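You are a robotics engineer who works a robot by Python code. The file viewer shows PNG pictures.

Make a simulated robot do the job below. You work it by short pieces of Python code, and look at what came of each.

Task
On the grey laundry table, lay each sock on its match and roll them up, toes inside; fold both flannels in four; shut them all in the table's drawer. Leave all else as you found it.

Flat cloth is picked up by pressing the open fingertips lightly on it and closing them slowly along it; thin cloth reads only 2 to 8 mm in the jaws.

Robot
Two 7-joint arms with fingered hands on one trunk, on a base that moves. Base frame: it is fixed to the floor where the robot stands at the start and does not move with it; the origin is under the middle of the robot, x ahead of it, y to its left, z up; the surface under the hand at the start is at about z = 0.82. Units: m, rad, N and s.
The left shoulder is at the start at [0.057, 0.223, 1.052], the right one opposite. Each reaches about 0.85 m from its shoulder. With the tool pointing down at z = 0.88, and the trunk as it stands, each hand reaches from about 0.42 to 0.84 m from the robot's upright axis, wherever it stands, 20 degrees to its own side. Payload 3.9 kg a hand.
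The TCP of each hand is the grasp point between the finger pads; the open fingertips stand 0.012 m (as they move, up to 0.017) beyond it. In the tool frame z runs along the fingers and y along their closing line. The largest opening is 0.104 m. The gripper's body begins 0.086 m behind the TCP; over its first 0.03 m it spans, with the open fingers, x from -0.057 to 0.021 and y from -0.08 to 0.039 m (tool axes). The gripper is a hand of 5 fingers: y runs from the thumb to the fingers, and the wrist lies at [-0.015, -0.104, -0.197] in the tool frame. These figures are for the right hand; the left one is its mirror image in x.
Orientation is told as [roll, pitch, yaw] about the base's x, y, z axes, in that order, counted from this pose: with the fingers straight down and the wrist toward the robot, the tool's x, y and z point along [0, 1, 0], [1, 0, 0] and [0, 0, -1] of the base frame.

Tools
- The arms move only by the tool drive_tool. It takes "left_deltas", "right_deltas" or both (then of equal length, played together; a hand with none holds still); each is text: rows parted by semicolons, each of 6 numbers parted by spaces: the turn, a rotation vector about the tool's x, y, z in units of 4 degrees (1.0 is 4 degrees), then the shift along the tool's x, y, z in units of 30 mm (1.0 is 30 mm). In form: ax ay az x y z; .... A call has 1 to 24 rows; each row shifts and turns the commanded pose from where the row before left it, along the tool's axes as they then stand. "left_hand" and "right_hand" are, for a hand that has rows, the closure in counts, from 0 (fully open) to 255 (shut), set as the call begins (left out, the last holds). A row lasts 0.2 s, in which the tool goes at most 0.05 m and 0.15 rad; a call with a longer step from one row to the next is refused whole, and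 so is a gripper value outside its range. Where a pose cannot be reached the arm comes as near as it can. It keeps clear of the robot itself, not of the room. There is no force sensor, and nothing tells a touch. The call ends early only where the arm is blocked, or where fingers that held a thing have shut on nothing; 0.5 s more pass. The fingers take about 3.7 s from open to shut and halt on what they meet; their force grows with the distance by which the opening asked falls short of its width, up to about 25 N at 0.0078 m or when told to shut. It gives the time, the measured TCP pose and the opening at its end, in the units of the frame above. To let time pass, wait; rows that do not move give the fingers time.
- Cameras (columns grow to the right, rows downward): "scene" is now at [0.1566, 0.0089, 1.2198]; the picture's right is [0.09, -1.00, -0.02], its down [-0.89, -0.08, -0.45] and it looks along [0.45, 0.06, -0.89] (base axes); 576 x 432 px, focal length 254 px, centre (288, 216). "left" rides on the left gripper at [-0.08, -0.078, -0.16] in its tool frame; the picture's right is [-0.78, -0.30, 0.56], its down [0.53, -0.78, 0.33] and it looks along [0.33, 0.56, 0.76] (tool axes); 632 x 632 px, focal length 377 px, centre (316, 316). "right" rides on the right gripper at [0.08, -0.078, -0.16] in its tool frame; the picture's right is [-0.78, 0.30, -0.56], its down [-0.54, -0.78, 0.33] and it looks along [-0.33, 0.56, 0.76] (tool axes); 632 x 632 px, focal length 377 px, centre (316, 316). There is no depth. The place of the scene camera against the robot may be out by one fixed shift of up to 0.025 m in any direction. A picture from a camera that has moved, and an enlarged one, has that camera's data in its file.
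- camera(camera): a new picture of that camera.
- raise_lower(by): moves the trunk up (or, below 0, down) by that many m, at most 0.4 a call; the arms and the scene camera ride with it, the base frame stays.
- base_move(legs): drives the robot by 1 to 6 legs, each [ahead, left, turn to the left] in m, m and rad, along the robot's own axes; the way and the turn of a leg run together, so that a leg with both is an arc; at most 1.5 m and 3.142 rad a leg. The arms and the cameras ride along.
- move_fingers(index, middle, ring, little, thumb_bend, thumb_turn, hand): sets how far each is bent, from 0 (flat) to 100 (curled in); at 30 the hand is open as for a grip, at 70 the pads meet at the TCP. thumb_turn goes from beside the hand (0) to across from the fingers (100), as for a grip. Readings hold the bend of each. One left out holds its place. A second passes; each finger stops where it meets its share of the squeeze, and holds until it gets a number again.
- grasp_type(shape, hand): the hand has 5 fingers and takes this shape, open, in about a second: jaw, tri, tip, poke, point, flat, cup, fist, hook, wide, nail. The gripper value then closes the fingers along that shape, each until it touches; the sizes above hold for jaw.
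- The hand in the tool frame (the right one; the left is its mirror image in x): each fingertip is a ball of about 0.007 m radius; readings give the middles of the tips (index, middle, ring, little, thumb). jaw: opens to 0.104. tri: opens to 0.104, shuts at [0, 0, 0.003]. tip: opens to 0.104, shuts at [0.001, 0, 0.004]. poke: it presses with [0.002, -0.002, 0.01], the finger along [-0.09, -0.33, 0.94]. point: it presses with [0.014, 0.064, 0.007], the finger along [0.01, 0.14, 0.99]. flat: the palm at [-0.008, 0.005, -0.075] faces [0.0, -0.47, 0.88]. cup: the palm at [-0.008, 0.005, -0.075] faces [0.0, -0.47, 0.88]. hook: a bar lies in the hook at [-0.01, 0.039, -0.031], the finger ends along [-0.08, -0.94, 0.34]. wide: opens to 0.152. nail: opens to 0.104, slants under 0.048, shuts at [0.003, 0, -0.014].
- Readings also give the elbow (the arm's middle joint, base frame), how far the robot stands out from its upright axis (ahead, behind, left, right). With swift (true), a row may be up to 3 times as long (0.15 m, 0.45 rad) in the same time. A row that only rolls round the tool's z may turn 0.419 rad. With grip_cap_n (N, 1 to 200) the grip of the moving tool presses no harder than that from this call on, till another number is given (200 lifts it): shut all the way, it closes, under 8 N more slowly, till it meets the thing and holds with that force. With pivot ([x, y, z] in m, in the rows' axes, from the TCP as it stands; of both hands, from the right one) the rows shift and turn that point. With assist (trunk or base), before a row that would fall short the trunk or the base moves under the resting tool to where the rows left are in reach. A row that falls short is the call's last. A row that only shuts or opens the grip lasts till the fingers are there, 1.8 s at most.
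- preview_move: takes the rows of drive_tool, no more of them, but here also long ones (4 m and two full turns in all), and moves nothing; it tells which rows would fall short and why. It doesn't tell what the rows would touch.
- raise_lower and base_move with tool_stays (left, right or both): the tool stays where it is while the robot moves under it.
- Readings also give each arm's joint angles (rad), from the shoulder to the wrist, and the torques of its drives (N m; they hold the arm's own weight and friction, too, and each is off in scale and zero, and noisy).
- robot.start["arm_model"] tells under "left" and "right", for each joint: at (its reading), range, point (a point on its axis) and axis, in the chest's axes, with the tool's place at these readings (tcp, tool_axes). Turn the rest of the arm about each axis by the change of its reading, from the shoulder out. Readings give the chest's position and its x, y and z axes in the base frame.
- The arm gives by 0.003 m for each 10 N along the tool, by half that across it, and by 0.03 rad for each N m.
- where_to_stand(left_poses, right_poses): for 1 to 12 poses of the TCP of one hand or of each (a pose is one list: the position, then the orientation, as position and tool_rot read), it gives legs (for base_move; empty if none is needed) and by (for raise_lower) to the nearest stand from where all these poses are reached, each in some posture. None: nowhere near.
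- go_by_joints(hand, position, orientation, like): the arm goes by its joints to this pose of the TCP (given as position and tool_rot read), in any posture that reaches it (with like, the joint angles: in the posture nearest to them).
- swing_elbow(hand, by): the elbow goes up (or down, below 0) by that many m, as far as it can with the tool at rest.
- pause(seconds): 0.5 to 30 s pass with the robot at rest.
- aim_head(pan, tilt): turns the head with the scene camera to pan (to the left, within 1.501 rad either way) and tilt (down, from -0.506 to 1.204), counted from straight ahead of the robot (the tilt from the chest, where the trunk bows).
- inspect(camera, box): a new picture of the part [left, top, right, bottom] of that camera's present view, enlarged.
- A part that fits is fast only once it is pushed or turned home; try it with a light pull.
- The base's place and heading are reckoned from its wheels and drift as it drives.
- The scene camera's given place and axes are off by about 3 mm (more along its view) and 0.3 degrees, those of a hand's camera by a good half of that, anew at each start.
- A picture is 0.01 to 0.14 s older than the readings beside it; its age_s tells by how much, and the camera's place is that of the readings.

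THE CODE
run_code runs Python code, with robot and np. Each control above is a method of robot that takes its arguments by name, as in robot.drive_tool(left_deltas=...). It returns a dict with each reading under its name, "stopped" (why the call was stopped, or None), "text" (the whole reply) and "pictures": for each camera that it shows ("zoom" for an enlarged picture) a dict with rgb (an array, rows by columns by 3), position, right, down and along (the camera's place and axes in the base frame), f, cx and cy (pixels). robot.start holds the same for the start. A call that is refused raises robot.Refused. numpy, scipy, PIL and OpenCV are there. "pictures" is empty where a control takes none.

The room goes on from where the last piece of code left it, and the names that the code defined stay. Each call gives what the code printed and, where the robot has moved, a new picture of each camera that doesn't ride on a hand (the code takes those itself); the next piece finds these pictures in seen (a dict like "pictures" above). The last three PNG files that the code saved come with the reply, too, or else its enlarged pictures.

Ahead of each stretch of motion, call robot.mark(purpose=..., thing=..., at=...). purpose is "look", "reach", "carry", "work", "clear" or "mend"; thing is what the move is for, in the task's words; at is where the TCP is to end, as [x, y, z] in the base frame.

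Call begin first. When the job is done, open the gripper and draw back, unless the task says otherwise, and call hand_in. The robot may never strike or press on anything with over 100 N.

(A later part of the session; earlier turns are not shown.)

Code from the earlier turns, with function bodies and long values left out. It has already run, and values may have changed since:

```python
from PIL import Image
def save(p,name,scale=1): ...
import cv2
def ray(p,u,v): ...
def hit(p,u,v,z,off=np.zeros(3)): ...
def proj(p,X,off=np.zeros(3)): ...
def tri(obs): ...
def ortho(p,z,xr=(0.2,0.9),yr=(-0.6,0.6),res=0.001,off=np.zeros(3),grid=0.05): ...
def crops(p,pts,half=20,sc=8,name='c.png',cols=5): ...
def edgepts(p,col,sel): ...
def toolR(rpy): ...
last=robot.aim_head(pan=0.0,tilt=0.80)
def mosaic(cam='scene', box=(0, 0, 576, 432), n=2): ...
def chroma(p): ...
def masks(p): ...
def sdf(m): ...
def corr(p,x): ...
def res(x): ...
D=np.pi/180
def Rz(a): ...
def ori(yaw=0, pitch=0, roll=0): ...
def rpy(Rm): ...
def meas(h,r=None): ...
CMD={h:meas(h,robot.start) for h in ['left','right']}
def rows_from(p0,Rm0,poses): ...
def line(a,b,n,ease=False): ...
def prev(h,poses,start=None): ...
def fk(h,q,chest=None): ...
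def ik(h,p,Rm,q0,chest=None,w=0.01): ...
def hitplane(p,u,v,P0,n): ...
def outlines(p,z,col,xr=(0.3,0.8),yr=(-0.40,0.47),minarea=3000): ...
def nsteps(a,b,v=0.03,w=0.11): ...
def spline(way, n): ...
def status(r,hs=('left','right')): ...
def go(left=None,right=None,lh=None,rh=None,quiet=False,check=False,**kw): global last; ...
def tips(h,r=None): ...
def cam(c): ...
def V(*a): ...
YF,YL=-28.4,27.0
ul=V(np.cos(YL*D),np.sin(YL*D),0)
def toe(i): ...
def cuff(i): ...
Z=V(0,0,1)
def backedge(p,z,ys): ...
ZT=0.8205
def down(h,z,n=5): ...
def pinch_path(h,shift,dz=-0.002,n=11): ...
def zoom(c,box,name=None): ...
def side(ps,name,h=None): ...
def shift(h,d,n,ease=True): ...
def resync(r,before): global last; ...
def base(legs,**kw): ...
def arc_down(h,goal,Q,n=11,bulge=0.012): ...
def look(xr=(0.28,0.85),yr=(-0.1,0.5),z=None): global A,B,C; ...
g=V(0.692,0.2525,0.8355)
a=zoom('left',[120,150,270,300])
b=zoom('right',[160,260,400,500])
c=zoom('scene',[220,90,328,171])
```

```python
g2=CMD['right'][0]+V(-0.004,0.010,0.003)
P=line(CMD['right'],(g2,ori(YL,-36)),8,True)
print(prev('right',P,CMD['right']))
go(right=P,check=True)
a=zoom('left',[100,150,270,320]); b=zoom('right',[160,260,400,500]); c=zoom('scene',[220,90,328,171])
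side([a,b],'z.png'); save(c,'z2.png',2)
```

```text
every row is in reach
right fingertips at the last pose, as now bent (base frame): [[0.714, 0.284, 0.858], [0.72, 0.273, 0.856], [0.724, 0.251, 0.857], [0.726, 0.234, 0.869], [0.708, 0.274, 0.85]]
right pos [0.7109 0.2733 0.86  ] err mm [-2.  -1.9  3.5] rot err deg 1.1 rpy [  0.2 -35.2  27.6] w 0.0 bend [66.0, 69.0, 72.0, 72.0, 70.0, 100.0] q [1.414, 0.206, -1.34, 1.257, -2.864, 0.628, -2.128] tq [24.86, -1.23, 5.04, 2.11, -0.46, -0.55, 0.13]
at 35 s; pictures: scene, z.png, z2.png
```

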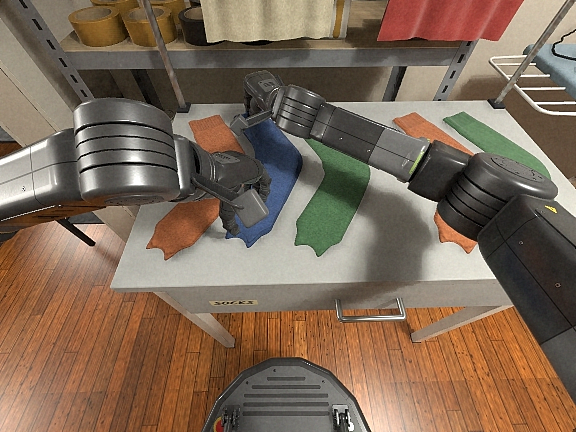

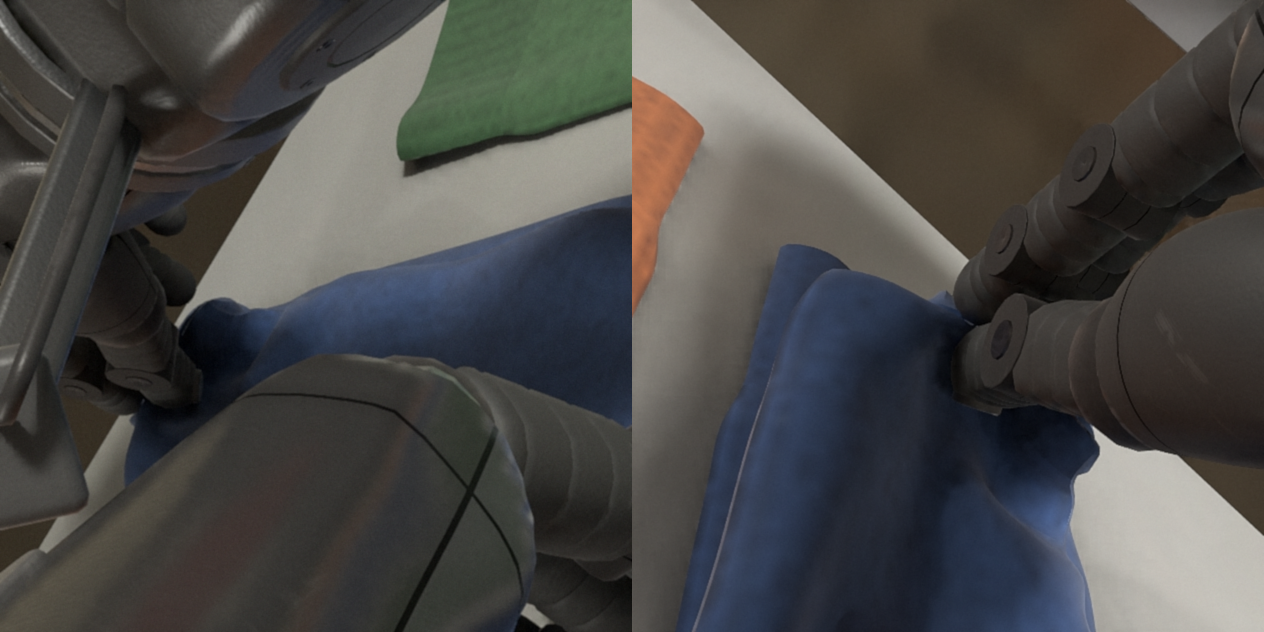

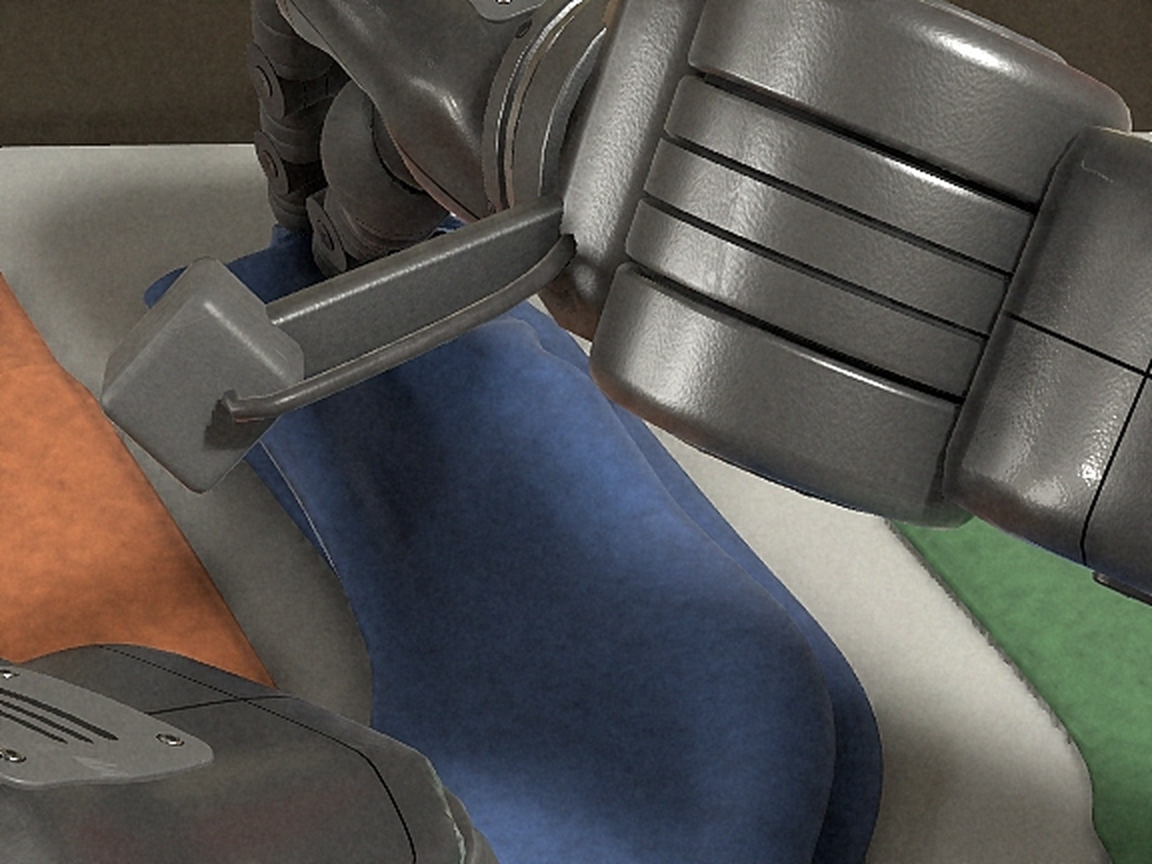

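```python
Q=CMD['right'][1]; p=CMD['right'][0]
robot.mark(purpose='clear',thing='top blue sock',at=list(p+V(-0.03,-0.06,0.05)))
P=line(CMD['right'],(p+Q[:,1]*0.018,Q),7)
P+=spline([P[-1],(P[-1][0]+V(-0.008,-0.01,0.025),ori(YL,-30)),(V(0.66,0.15,0.91),ori(YL,-15))],8)
go(right=P,rh=140,check=True)
look(yr=(0.0,0.45))
c=zoom('scene',[220,90,328,171]); save(c,'z2.png',2)
```

```text
right pos [0.6585 0.1465 0.9129] err mm [-1.5 -3.5  2.9] rot err deg 1.25 rpy [  0.4 -14.2  27.8] w 0.0473 bend [52.0, 52.0, 52.0, 52.0, 52.0, 100.0] q [1.669, 0.515, -1.379, 1.503, -2.112, 0.946, -2.525] tq [23.85, 0.2, 5.07, -0.65, -0.46, -0.73, 0.18]
at 39 s; pictures: scene, lr.png, o.png, z2.png
```

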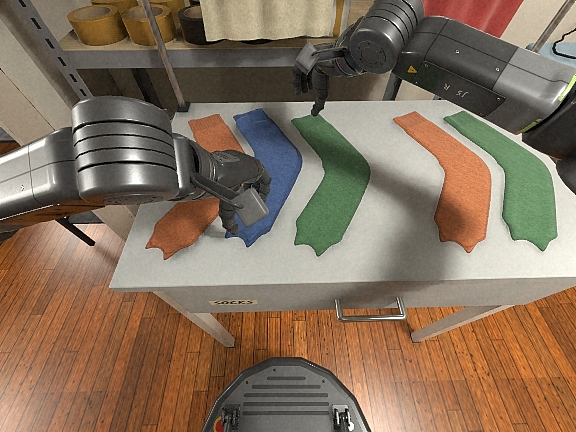

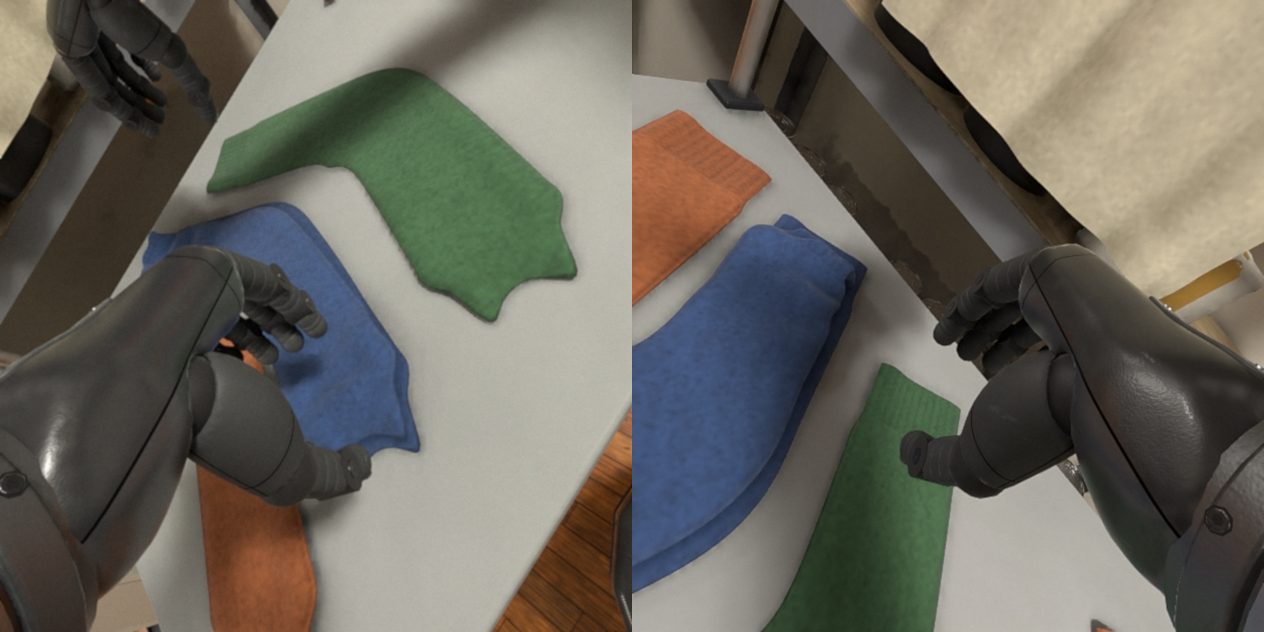

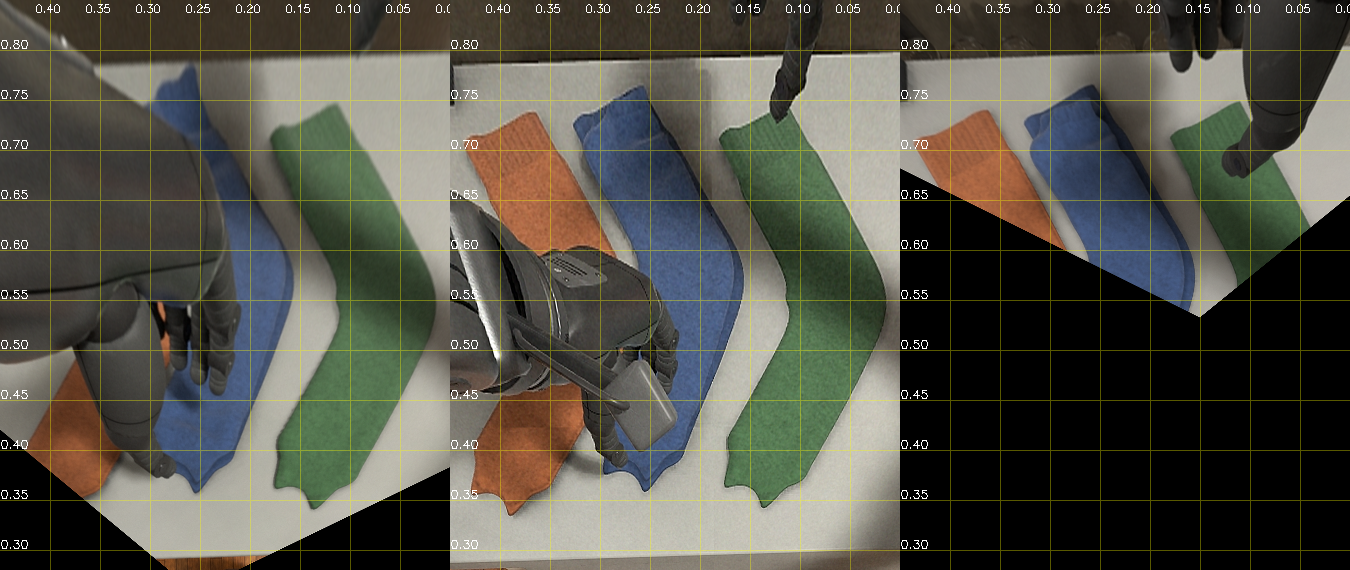

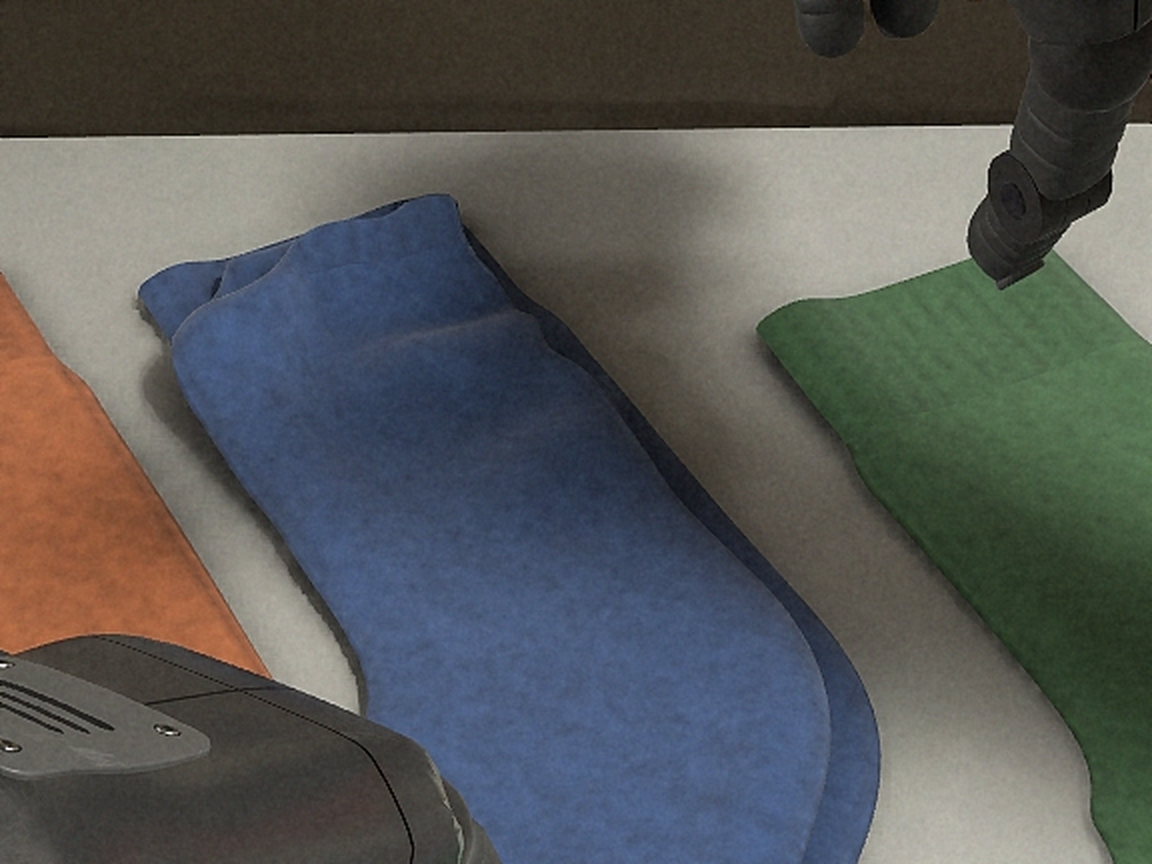

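```python
a=zoom('left',[230,290,470,530]); c=zoom('scene',[200,160,320,250])
Image.fromarray(np.hstack([ortho(p,0.825,xr=(0.33,0.58),yr=(0.14,0.34),res=0.0004,grid=0.02) for p in (a,c)])).save('o.png')
q=np.array(last['left_joint angles'])
for p,yw in [((0.40,0.26,0.85),-24),((0.48,0.23,0.85),-24),((0.56,0.21,0.85),0),((0.65,0.245,0.85),27)]:
    for pt in [-40,-25,0,30,50,70,85]:
        qq,e1,e2=ik('left',np.array(p),ori(yw,pt),q)
        t=prev('left',line(meas('left'),(np.array(p),ori(yw,pt)),8)).split('\n')[0]
        print(p,pt,qq.round(2),round(e1,3),round(e2,2),t[:150])
```

```text
(0.4, 0.26, 0.85) -40 [ 0.46  0.76 -0.9   2.49 -0.31 -0.96  0.99] 0.026 0.05 left hand would fall short: row 4, 5, 6, 7, 8 (row 4: joint 4 at its end (1 is at the shoulder); short by 0.003 m and 0.07 rad; the last pose is in re
(0.4, 0.26, 0.85) -25 [ 1.09  0.79 -1.19  2.49  0.3  -1.35  1.1 ] 0.022 0.05 every row is in reach
(0.4, 0.26, 0.85) 0 [ 1.3   0.66 -1.13  2.37  0.85 -1.63  1.06] 0.0 0.0 every row is in reach
(0.4, 0.26, 0.85) 30 [ 1.41  0.46 -1.12  1.94  1.29 -1.88  0.93] 0.0 0.0 every row is in reach
(0.4, 0.26, 0.85) 50 [ 1.5   0.34 -1.23  1.62  1.52 -1.99  0.85] 0.0 0.0 every row is in reach
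(0.4, 0.26, 0.85) 70 [ 1.67  0.22 -1.58  1.27  1.87 -1.99  0.71] 0.0 0.0 every row is in reach
(0.4, 0.26, 0.85) 85 [ 1.81  0.04 -2.03  0.99  2.27 -1.99  0.48] 0.0 0.0 every row is in reach
(0.48, 0.23, 0.85) -40 [ 0.96  0.73 -1.21  2.34 -0.17 -1.1   1.19] 0.0 0.0 every row is in reach
(0.48, 0.23, 0.85) -25 [ 1.14  0.68 -1.19  2.3   0.28 -1.28  1.07] 0.0 0.0 every row is in reach
(0.48, 0.23, 0.85) 0 [ 1.36  0.54 -1.15  2.05  0.84 -1.52  0.91] 0.0 0.0 every row is in reach
(0.48, 0.23, 0.85) 30 [ 1.47  0.3  -1.12  1.57  1.21 -1.83  0.72] 0.0 0.0 every row is in reach
(0.48, 0.23, 0.85) 50 [ 1.55  0.13 -1.21  1.16  1.38 -1.99  0.57] 0.0 0.0 every row is in reach
(0.48, 0.23, 0.85) 70 [ 1.76 -0.13 -1.86  0.57  1.98 -1.99  0.27] 0.0 0.0 every row is in reach
(0.48, 0.23, 0.85) 85 [ 1.83 -0.26 -2.55  0.47  2.63 -1.99  0.12] 0.019 0.11 left hand would fall short: row 7, 8 (row 7: the arm would meet the other arm; short by 0.004 m and 0.07 rad; no clear posture reaches the last pose f
(0.56, 0.21, 0.85) -40 [ 1.24  0.41 -1.44  2.   -0.22 -1.57  1.45] 0.0 0.0 every row is in reach
(0.56, 0.21, 0.85) -25 [ 1.31  0.38 -1.33  1.96  0.15 -1.6   1.35] 0.0 0.0 every row is in reach
(0.56, 0.21, 0.85) 0 [ 1.43  0.32 -1.2   1.71  0.69 -1.65  1.17] 0.0 0.0 every row is in reach
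(0.56, 0.21, 0.85) 30 [ 1.52  0.14 -1.1   1.16  1.09 -1.79  0.88] 0.0 0.0 every row is in reach
(0.56, 0.21, 0.85) 50 [ 1.62 -0.11 -1.03  0.5   1.14 -1.91  0.56] 0.0 0.0 every row is in reach
(0.56, 0.21, 0.85) 70 [ 1.67 -0.22 -1.01  0.13  1.2  -1.99  0.4 ] 0.028 0.13 left hand would fall short: row 7, 8 (row 7: the arm is stretched; short by 0.004 m and 0.017 rad; no clear posture reaches the last pose from here; i
(0.56, 0.21, 0.85) 85 [ 1.74 -0.2  -2.55  0.16  2.83 -1.99  0.41] 0.051 0.25 left hand would fall short: row 7, 8 (row 7: joint 6 at its end (1 is at the shoulder); short by 0.02 m and 0.192 rad; no clear posture reaches the la
(0.65, 0.245, 0.85) -40 [ 1.42  0.17 -1.52  1.49 -0.08 -1.77  1.65] 0.0 0.0 every row is in reach
(0.65, 0.245, 0.85) -25 [ 1.45  0.18 -1.38  1.46  0.18 -1.73  1.55] 0.0 0.0 every row is in reach
(0.65, 0.245, 0.85) 0 [ 1.52  0.16 -1.22  1.23  0.61 -1.68  1.36] 0.0 0.0 every row is in reach
(0.65, 0.245, 0.85) 30 [ 1.64 -0.02 -1.07  0.56  0.99 -1.67  0.96] 0.0 0.0 every row is in reach
(0.65, 0.245, 0.85) 50 [ 1.72 -0.12 -0.99  0.13  1.14 -1.69  0.74] 0.02 0.11 left hand would fall short: row 8 (row 8: the arm is stretched; short by 0.029 m and 0.157 rad; the last pose is in reach with the trunk moved by -0.1
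(0.65, 0.245, 0.85) 70 [ 1.68 -0.06 -1.    0.13  1.36 -1.79  0.76] 0.047 0.25 left hand would fall short: row 7, 8 (row 7: the arm is stretched; short by 0.029 m and 0.157 rad; no clear posture reaches the last pose from here; i
(0.65, 0.245, 0.85) 85 [ 1.63 -0.01 -0.88  0.13  1.42 -1.88  0.82] 0.066 0.35 left hand would fall short: row 6, 7, 8 (row 6: the arm is stretched; short by 0.016 m and 0.105 rad; no clear posture reaches the last pose from here
at 39 s; pictures: scene, o.png
```

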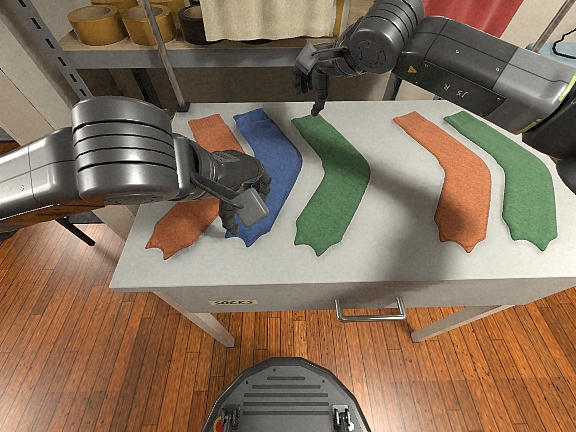

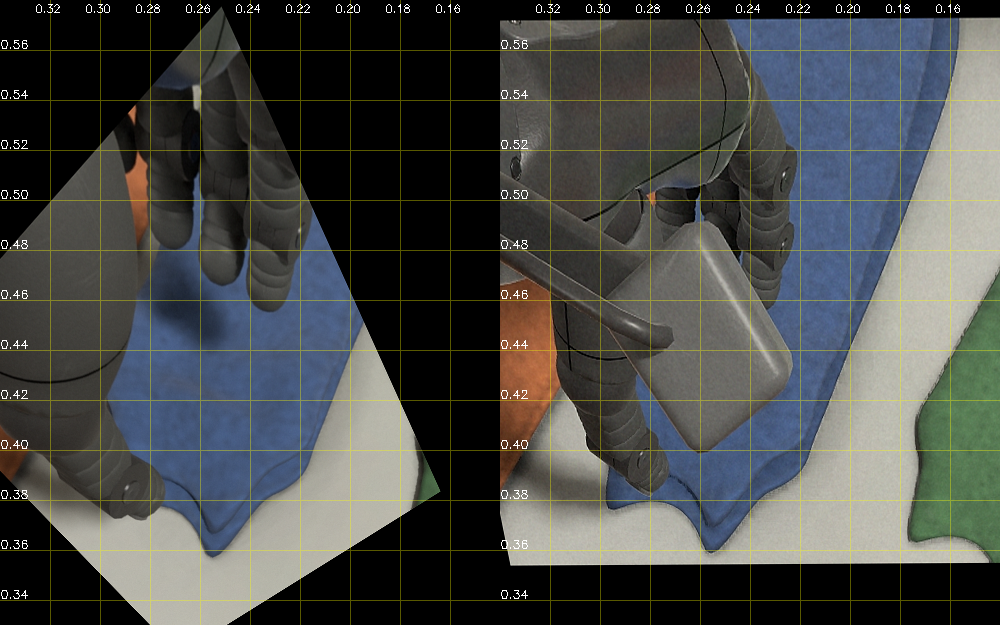

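```python
def U(yaw): return V(np.cos(yaw*D),np.sin(yaw*D),0)
yw=-22; u=U(yw); T0=V(0.378,0.272,0)
g=T0+u*0.016
robot.mark(purpose='reach',thing='toes of the blue socks',at=list(g+Z*0.833))
pl=spline([CMD['left'],(g+Z*0.853,ori(yw,-4)),(g+Z*0.8325,ori(yw,-4.5))],14)
pr=spline([CMD['right'],(V(0.56,0.07,0.90),ori(45,-25)),(V(0.47,0.02,0.875),ori(62,-33))],14)
go(pl,pr,lh=172,check=True)
print(tips('left').round(4))
def box(p,X,half):
    uv=proj(p,X); d=(np.array(X)-p['position'])@p['along']; h=half*p['f']/d
    W=p['rgb'].shape[1];H=p['rgb'].shape[0]; h=min(h,H/2)
    u=np.clip(uv[0],h,W-h);v=np.clip(uv[1],h,H-h); return [u-h,v-h,u+h,v+h]
def views(X,half=0.07,name='z.png',cs=('left','right')):
    global VW
    VW={c:zoom(c,box(cam(c),X,half)) for c in cs}
    side([VW[c] for c in cs],name,h=600)
views(g+Z*0.835)
```

```text
right hand would fall short: row 14 (row 14: joint 3, 5 at its end (1 is at the shoulder); short by 0.006 m and 0.017 rad; another posture of the arm reaches the last pose; with assist the robot looks for a place from which the rows are in reach)
left fingertips at the last pose, as now bent (base frame): [[0.424, 0.246, 0.832], [0.431, 0.262, 0.832], [0.437, 0.278, 0.836], [0.444, 0.291, 0.848], [0.357, 0.28, 0.827]]
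right fingertips at the last pose, as now bent (base frame): [[0.478, 0.043, 0.894], [0.493, 0.035, 0.894], [0.506, 0.026, 0.897], [0.518, 0.014, 0.908], [0.458, -0.007, 0.861]]
Traceback (most recent call last):
  File "code29", line 8, in <module>
    go(pl,pr,lh=172,check=True)
    ~~^^^^^^^^^^^^^^^^^^^^^^^^^
  File "code12", line 27, in go
    if 'fall short' in t: print(t); raise RuntimeError('would fall short')
                                    ^^^^^^^^^^^^^^^^^^^^^^^^^^^^^^^^^^^^^^
RuntimeError: would fall short
at 39 s; pictures: scene
```

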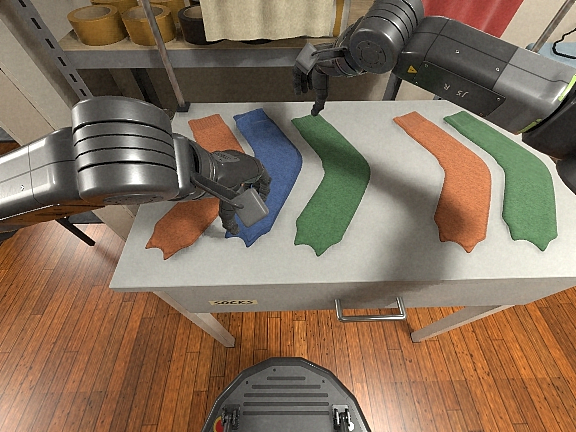

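```python
def sync(*hs):
    for h in hs or ('left','right'): CMD[h]=meas(h)
def box(p,X,half):
    uv=proj(p,X); d=(np.array(X)-p['position'])@p['along']; h=half*p['f']/d
    W=p['rgb'].shape[1];H=p['rgb'].shape[0]; h=min(h,H/2)
    u=np.clip(uv[0],h,W-h);v=np.clip(uv[1],h,H-h); return [u-h,v-h,u+h,v+h]
def views(X,half=0.07,name='z.png',cs=('left','right')):
    global VW
    VW={c:zoom(c,box(cam(c),X,half)) for c in cs}
    side([VW[c] for c in cs],name,h=600)
sync()
pl=spline([CMD['left'],(g+Z*0.853,ori(yw,-4)),(g+Z*0.8325,ori(yw,-4.5))],12)
pr=spline([CMD['right'],(V(0.56,0.06,0.89),ori(45,-18)),(V(0.46,0.0,0.862),ori(60,-21))],12)
go(pl,pr,lh=172,check=True)
print(tips('left').round(4))
views(g+Z*0.835)
```

```text
right hand would fall short: row 8, 9, 10, 11, 12 (row 8: joint 7 at its end (1 is at the shoulder); short by 0.022 m and 0.052 rad; another posture of the arm reaches the last pose; with assist the robot looks for a place from which the rows are in reach)
left fingertips at the last pose, as now bent (base frame): [[0.426, 0.247, 0.832], [0.432, 0.263, 0.832], [0.438, 0.279, 0.836], [0.446, 0.292, 0.848], [0.359, 0.281, 0.827]]
right fingertips at the last pose, as now bent (base frame): [[0.47, 0.031, 0.869], [0.485, 0.022, 0.869], [0.498, 0.013, 0.873], [0.51, 0.003, 0.885], [0.445, -0.023, 0.848]]
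Traceback (most recent call last):
  File "code30", line 15, in <module>
    go(pl,pr,lh=172,check=True)
    ~~^^^^^^^^^^^^^^^^^^^^^^^^^
  File "code12", line 27, in go
    if 'fall short' in t: print(t); raise RuntimeError('would fall short')
                                    ^^^^^^^^^^^^^^^^^^^^^^^^^^^^^^^^^^^^^^
RuntimeError: would fall short
at 39 s; pictures: scene
```

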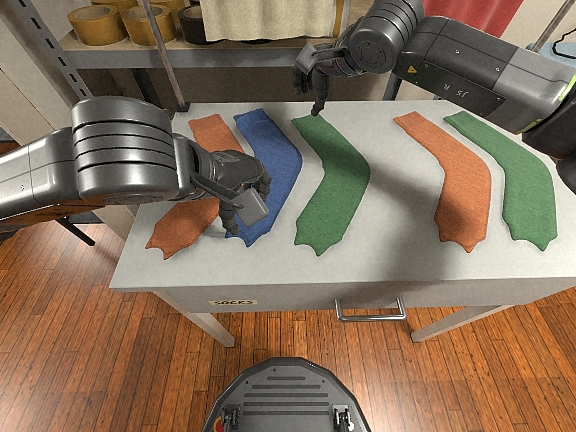

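```python
def campos(h,p,Q):
    s=1 if h=='right' else -1
    return np.array(p)+Q@V(0.08*s,-0.078,-0.16), Q@V(-0.33*s,0.56,0.76)
X=V(0.44,0.245,0.84)
for p,y_,pt,rl in [((0.46,0.02,0.865),45,-25,0),((0.46,0.02,0.865),50,-27,0),((0.47,0.04,0.865),40,-28,0),((0.47,0.04,0.865),40,-20,-20),((0.47,0.04,0.865),40,-25,-15),((0.47,0.04,0.865),50,-25,15),((0.47,0.04,0.865),35,-30,-10)]:
    Q=ori(y_,pt,rl); P=spline([CMD['right'],(V(*p),Q)],12); c,al=campos('right',p,Q); d=X-c
    print(p,y_,pt,rl,c.round(3),'off axis',round(np.degrees(np.arccos(d@al/np.linalg.norm(d)))),'elev',round(np.degrees(np.arcsin(-d[2]/np.linalg.norm(d)))),'az',round(np.degrees(np.arctan2(d[1],d[0]))),prev('right',P,CMD['right']).split('\n')[0][:110])
```

```text
(0.46, 0.02, 0.865) 45 -25 0 [ 0.306 -0.021  0.977] off axis 36 elev 25 az 63 every row is in reach
(0.46, 0.02, 0.865) 50 -27 0 [ 0.307 -0.037  0.972] off axis 33 elev 23 az 65 every row is in reach
(0.47, 0.04, 0.865) 40 -28 0 [0.308 0.009 0.97 ] off axis 38 elev 26 az 61 every row is in reach
(0.47, 0.04, 0.865) 40 -20 -20 [0.298 0.065 0.954] off axis 45 elev 26 az 52 every row is in reach
(0.47, 0.04, 0.865) 40 -25 -15 [0.296 0.049 0.953] off axis 43 elev 25 az 54 every row is in reach
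(0.47, 0.04, 0.865) 50 -25 15 [ 0.349 -0.048  0.991] off axis 27 elev 26 az 73 every row is in reach
(0.47, 0.04, 0.865) 35 -30 -10 [0.295 0.047 0.95 ] off axis 44 elev 24 az 54 every row is in reach
at 39 s; pictures: scene
```

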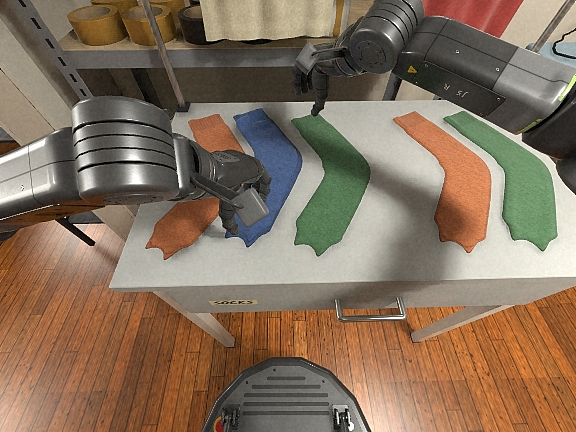

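```python
pl=spline([CMD['left'],(g+Z*0.853,ori(yw,-4)),(g+Z*0.8325,ori(yw,-4.5))],12)
pr=spline([CMD['right'],(V(0.47,0.02,0.862),ori(50,-27))],12)
go(pl,pr,lh=172,check=True)
print(tips('left').round(4))
views(g+Z*0.835)
```

```text
left pos [0.3931 0.2655 0.8336] err mm [ 0.3 -0.5  1.1] rot err deg 0.26 rpy [ -0.1  -4.3 -21.9] w 0.0343 bend [57.0, 57.0, 57.0, 57.0, 57.0, 100.0] q [1.229, 0.705, -1.166, 2.447, 0.686, -1.609, 1.117] tq [12.27, 0.69, 4.48, 0.23, -0.43, 0.11, 0.06]
right pos [0.4699 0.0202 0.8622] err mm [-0.1  0.2  0.2] rot err deg 0.35 rpy [  0.2 -27.1  49.6] w 0.0473 bend [52.0, 52.0, 52.0, 52.0, 52.0, 100.0] q [2.332, 1.194, -2.485, 2.173, -2.03, 0.049, -2.697] tq [12.46, -4.79, 4.77, -1.59, 0.05, -0.86, 0.19]
[[0.4133 0.251  0.8316]
 [0.4201 0.2677 0.8318]
 [0.4268 0.2827 0.8353]
 [0.4331 0.2964 0.8476]
 [0.37   0.2752 0.8287]]
at 44 s; pictures: scene, z.png
```

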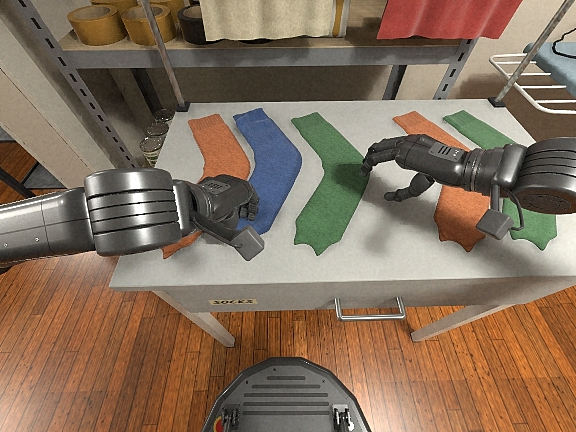

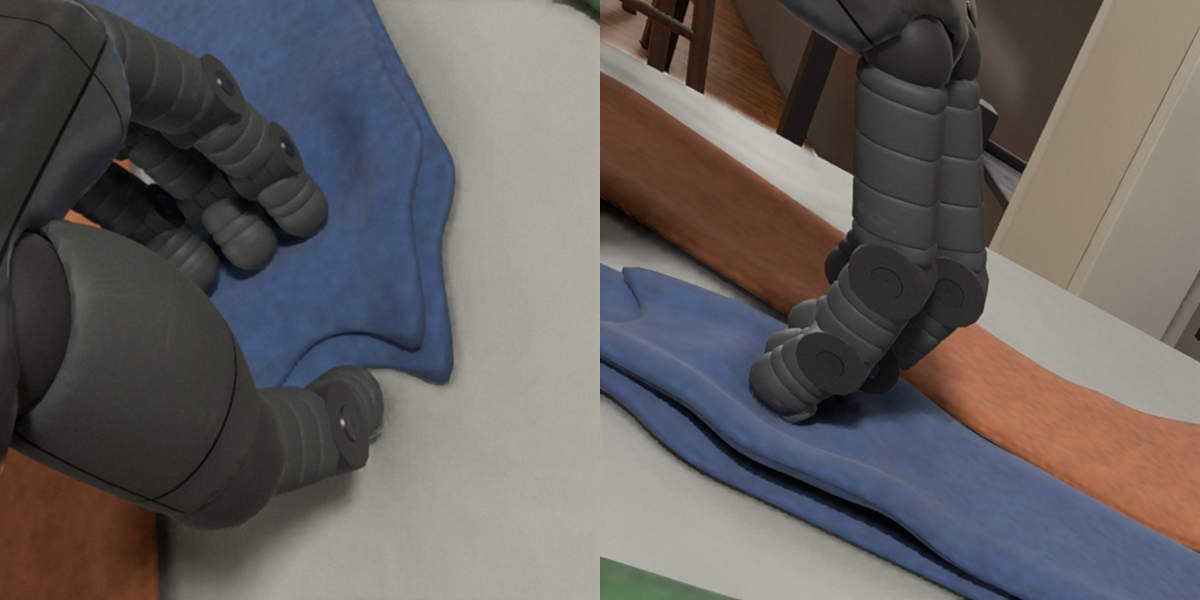

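```python
def level(p,X,half=0.07,n=600,vh=None):
    o=np.array(p['position']); a=np.array(X)-o; d=np.linalg.norm(a); a/=d
    r=np.cross(a,Z); r/=np.linalg.norm(r); dn=np.cross(a,r)
    q=dict(position=o,along=a,right=r,down=dn,f=n/2*d/half,cx=n/2,cy=(vh or n)/2)
    uu,vv=np.meshgrid(np.arange(n)+0.5,np.arange(vh or n)+0.5)
    P=o+a+r*((uu-q['cx'])/q['f'])[...,None]+dn*((vv-q['cy'])/q['f'])[...,None]
    uv=proj(p,P).astype(np.float32)-0.5
    im=cv2.remap(np.asarray(p['rgb']).astype(np.uint8),uv[...,0],uv[...,1],cv2.INTER_CUBIC)
    q['rgb']=(255*(im/255.)**0.8).astype(np.uint8); return q
def views(X,half=0.07,name='z.png',cs=('left','right'),n=600,vh=450):
    global VW
    VW={c:level(zoom(c,box(cam(c),X,half*1.2)),X,half,n,vh) for c in cs}
    side([VW[c] for c in cs],name)
robot.mark(purpose='work',thing='blue socks, rolling',at=list(g+u*0.06+Z*0.85))
go(pinch_path('left',u*0.014,dz=-0.0012,n=7),lh=255)
print(tips('left').round(4))
views(g+u*0.03+Z*0.835)
```

```text
left pos [0.4067 0.2601 0.8339] err mm [ 0.9 -0.7  2.6] rot err deg 0.25 rpy [ -0.1  -4.7 -21.9] w 0.0 bend [69.0, 71.0, 72.0, 72.0, 70.0, 100.0] q [1.236, 0.686, -1.164, 2.4, 0.682, -1.588, 1.094] tq [10.53, 1.46, 3.48, 0.23, -0.18, 0.08, 0.04]
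[[0.4092 0.2533 0.829 ]
 [0.4126 0.2683 0.8311]
 [0.4168 0.2864 0.8326]
 [0.4234 0.3001 0.8462]
 [0.3987 0.2629 0.8295]]
at 46 s; pictures: scene, z.png
```

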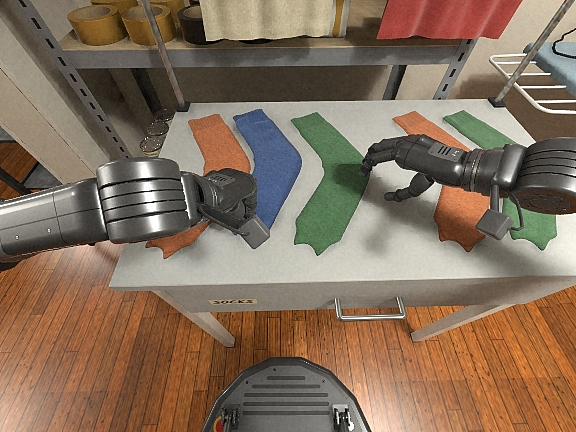

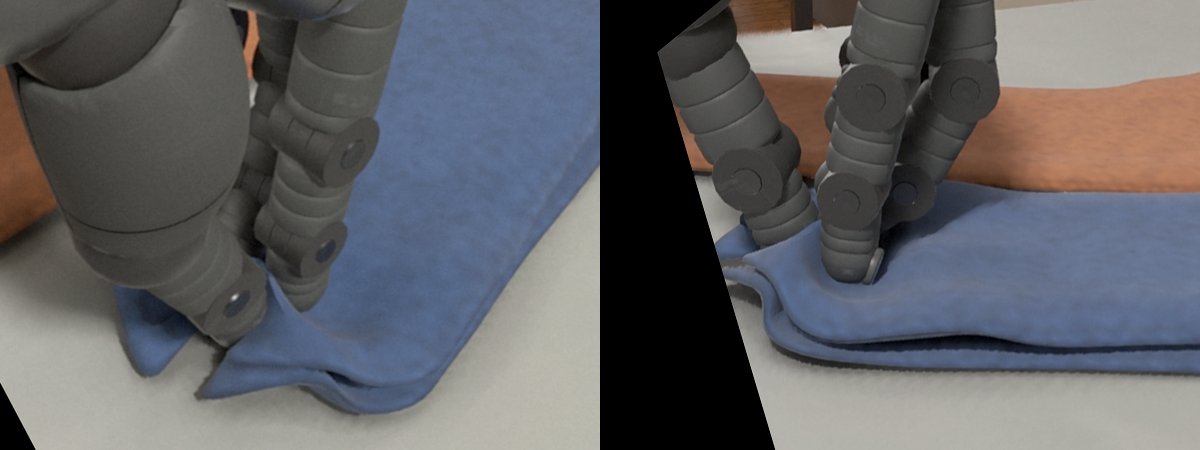

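```python
def S(s,h,lat=0.0,o=None,uu=None):
    o=T0 if o is None else o; uu=u if uu is None else uu
    return V(o[0],o[1],0)+uu*s+V(-uu[1],uu[0],0)*lat+Z*(ZT+h)
P=spline([CMD['left'],(S(0.040,0.032),ori(yw,15)),(S(0.058,0.040),ori(yw,38)),(S(0.076,0.033),ori(yw,58))],14)
go(P,check=True)
print(tips('left').round(4))
views(S(0.06,0.015))
```

```text
left pos [0.4486 0.2446 0.8533] err mm [ 0.1  1.1 -0.2] rot err deg 0.19 rpy [ -0.3  58.1 -22.3] w 0.0 bend [68.0, 71.0, 72.0, 72.0, 70.0, 100.0] q [1.745, 0.206, -1.6, 1.21, 1.808, -1.843, 0.644] tq [19.33, -0.17, 6.11, -0.7, 0.2, -0.23, 0.06]
[[0.4439 0.2383 0.8461]
 [0.4509 0.2546 0.8489]
 [0.458  0.2712 0.853 ]
 [0.4753 0.2805 0.8583]
 [0.4433 0.2478 0.8578]]
at 50 s; pictures: scene, z.png
```

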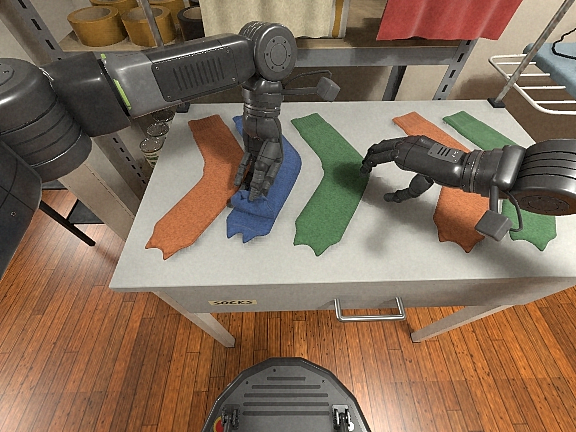

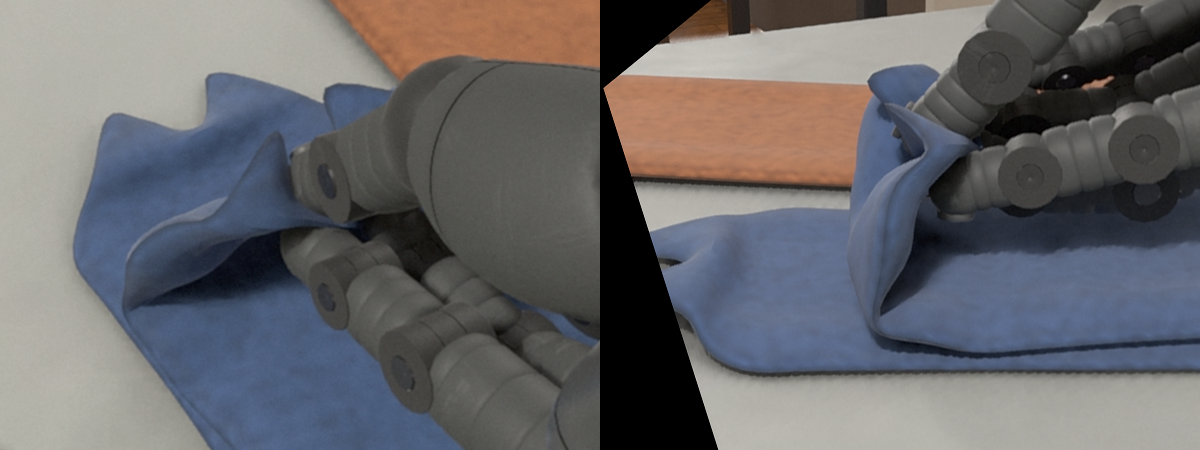

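```python
robot.mark(purpose='mend',thing='toes of the blue socks',at=list(S(0.031,0.012)))
P=spline([CMD['left'],(S(0.055,0.040),ori(yw,36)),(S(0.034,0.032),ori(yw,10)),(S(0.024,0.021),ori(yw,-3))],13)
go(P,check=True,quiet=True)
go(line(CMD['left'],(S(0.028,0.020),ori(yw,-3.2)),11),lh=104)
print(tips('left').round(4))
views(S(0.035,0.015))
```

```text
left pos [0.4046 0.2629 0.841 ] err mm [0.6 1.4 0.5] rot err deg 0.31 rpy [ -0.1  -3.  -22.2] w 0.0616 bend [46.0, 46.0, 47.0, 46.0, 46.0, 100.0] q [1.721, 0.75, -1.637, 2.393, 0.829, -1.333, 1.356] tq [13.62, -0.9, 5.86, -0.46, -0.86, 0.24, 0.11]
[[0.4379 0.2426 0.8393]
 [0.444  0.2588 0.8385]
 [0.4503 0.2737 0.8425]
 [0.458  0.2869 0.8553]
 [0.3678 0.277  0.8363]]
at 56 s; pictures: scene, z.png
```

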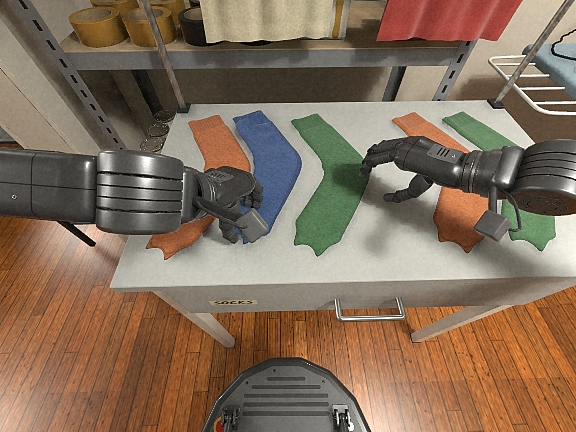

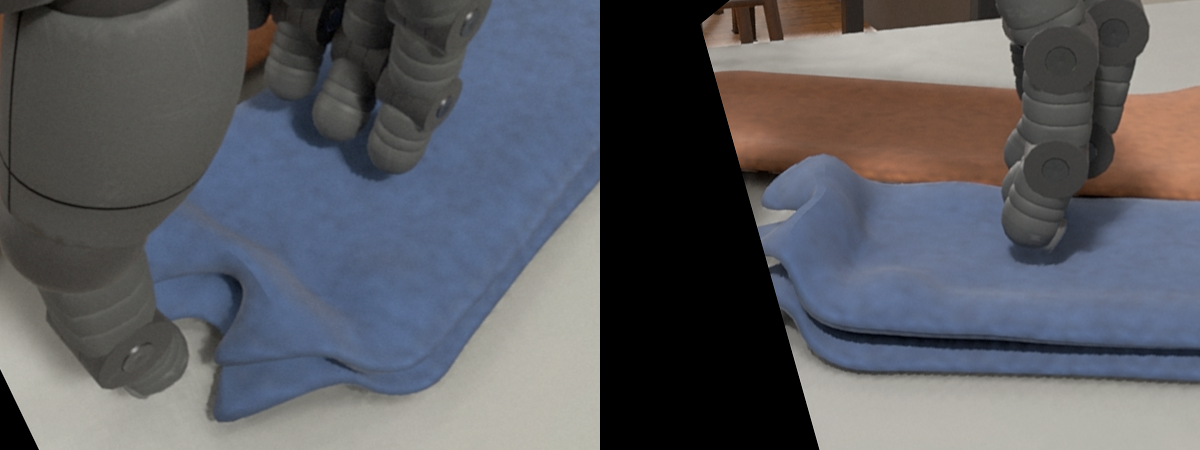

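```python
go(line(CMD['left'],(S(0.030,0.0112),ori(yw,-3.2)),3,True),quiet=True)
go(pinch_path('left',u*0.027,dz=0.0,n=12),lh=255)
print(tips('left').round(4))
views(S(0.055,0.015))
```

```text
left pos [0.4325 0.2513 0.8338] err mm [1.7 0.7 2.1] rot err deg 0.28 rpy [ -0.1  -3.1 -22.2] w 0.0 bend [69.0, 71.0, 72.0, 72.0, 70.0, 100.0] q [1.714, 0.702, -1.649, 2.285, 0.822, -1.285, 1.318] tq [12.59, -0.48, 4.77, -0.21, -0.38, 0.23, 0.09]
[[0.4315 0.2414 0.8301]
 [0.439  0.2605 0.8298]
 [0.4434 0.2766 0.8337]
 [0.4505 0.2911 0.8449]
 [0.4197 0.2563 0.8298]]
at 60 s; pictures: scene, z.png
```

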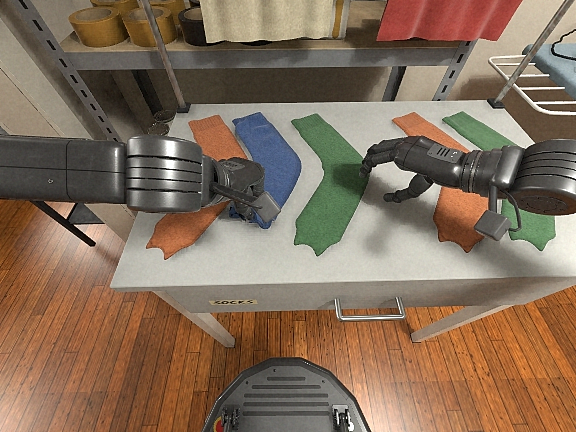

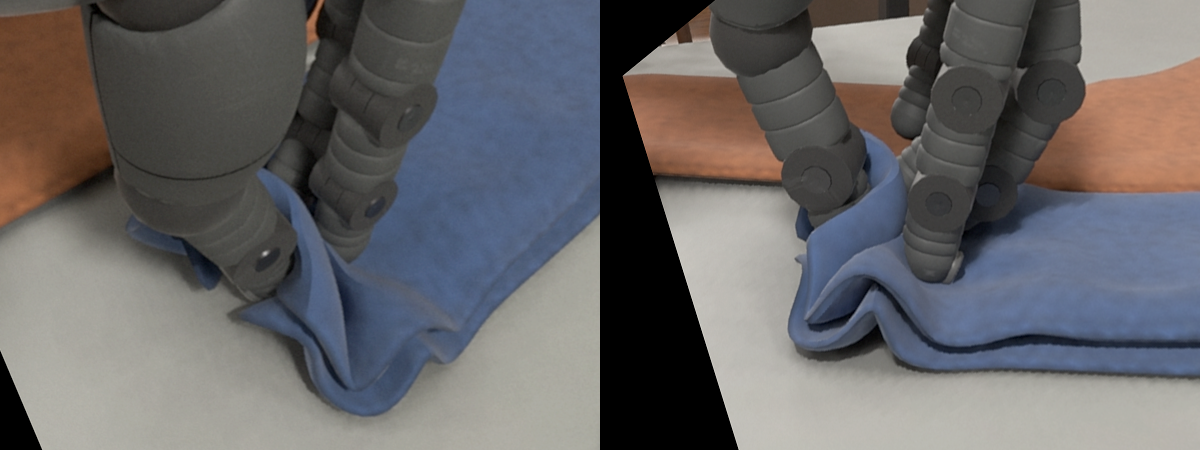

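```python
robot.mark(purpose='work',thing='blue socks, rolling',at=list(S(0.095,0.03)))
P=spline([CMD['left'],(S(0.064,0.028),ori(yw,15)),(S(0.078,0.036),ori(yw,40)),(S(0.094,0.031),ori(yw,64))],15)
go(P,check=True)
print(tips('left').round(4))
views(S(0.08,0.015))
```

```text
left pos [0.4666 0.2375 0.852 ] err mm [1.4 0.7 0.5] rot err deg 0.19 rpy [  0.2  63.9 -21.7] w 0.0 bend [68.0, 71.0, 72.0, 72.0, 69.0, 100.0] q [1.735, 0.075, -1.637, 0.941, 1.833, -1.929, 0.515] tq [20.75, -0.43, 5.05, -0.88, 0.08, -0.24, 0.1]
[[0.4614 0.2322 0.8449]
 [0.4685 0.2477 0.847 ]
 [0.477  0.263  0.8515]
 [0.493  0.2739 0.855 ]
 [0.4593 0.2423 0.8602]]
at 64 s; pictures: scene, z.png
```

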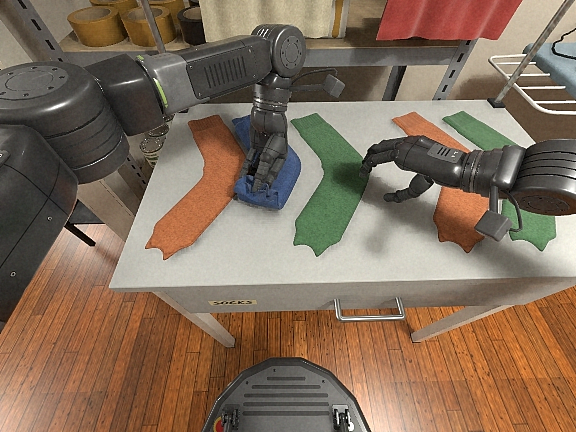

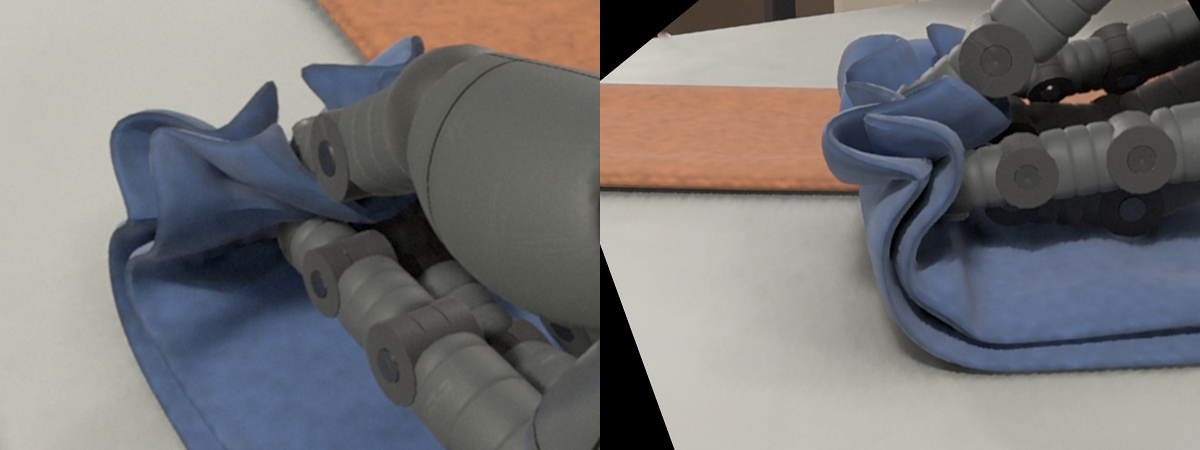

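```python
P=spline([CMD['left'],(S(0.116,0.030),ori(yw,63)),(S(0.134,0.023),ori(yw,61))],6)
go(P,check=True)
print(tips('left').round(4))
views(S(0.11,0.015))
```

```text
left pos [0.5038 0.2228 0.8448] err mm [1.6 1.  1.3] rot err deg 0.56 rpy [ -0.4  60.5 -22.2] w 0.0 bend [69.0, 71.0, 72.0, 72.0, 69.0, 100.0] q [1.728, -0.058, -1.644, 0.658, 1.765, -1.904, 0.349] tq [19.96, -0.08, 3.62, -1.1, -0.14, 0.21, 0.14]
[[0.499  0.2173 0.8376]
 [0.5069 0.2338 0.8407]
 [0.5142 0.2483 0.8442]
 [0.53   0.2593 0.8482]
 [0.4961 0.2278 0.8524]]
at 66 s; pictures: scene, z.png
```

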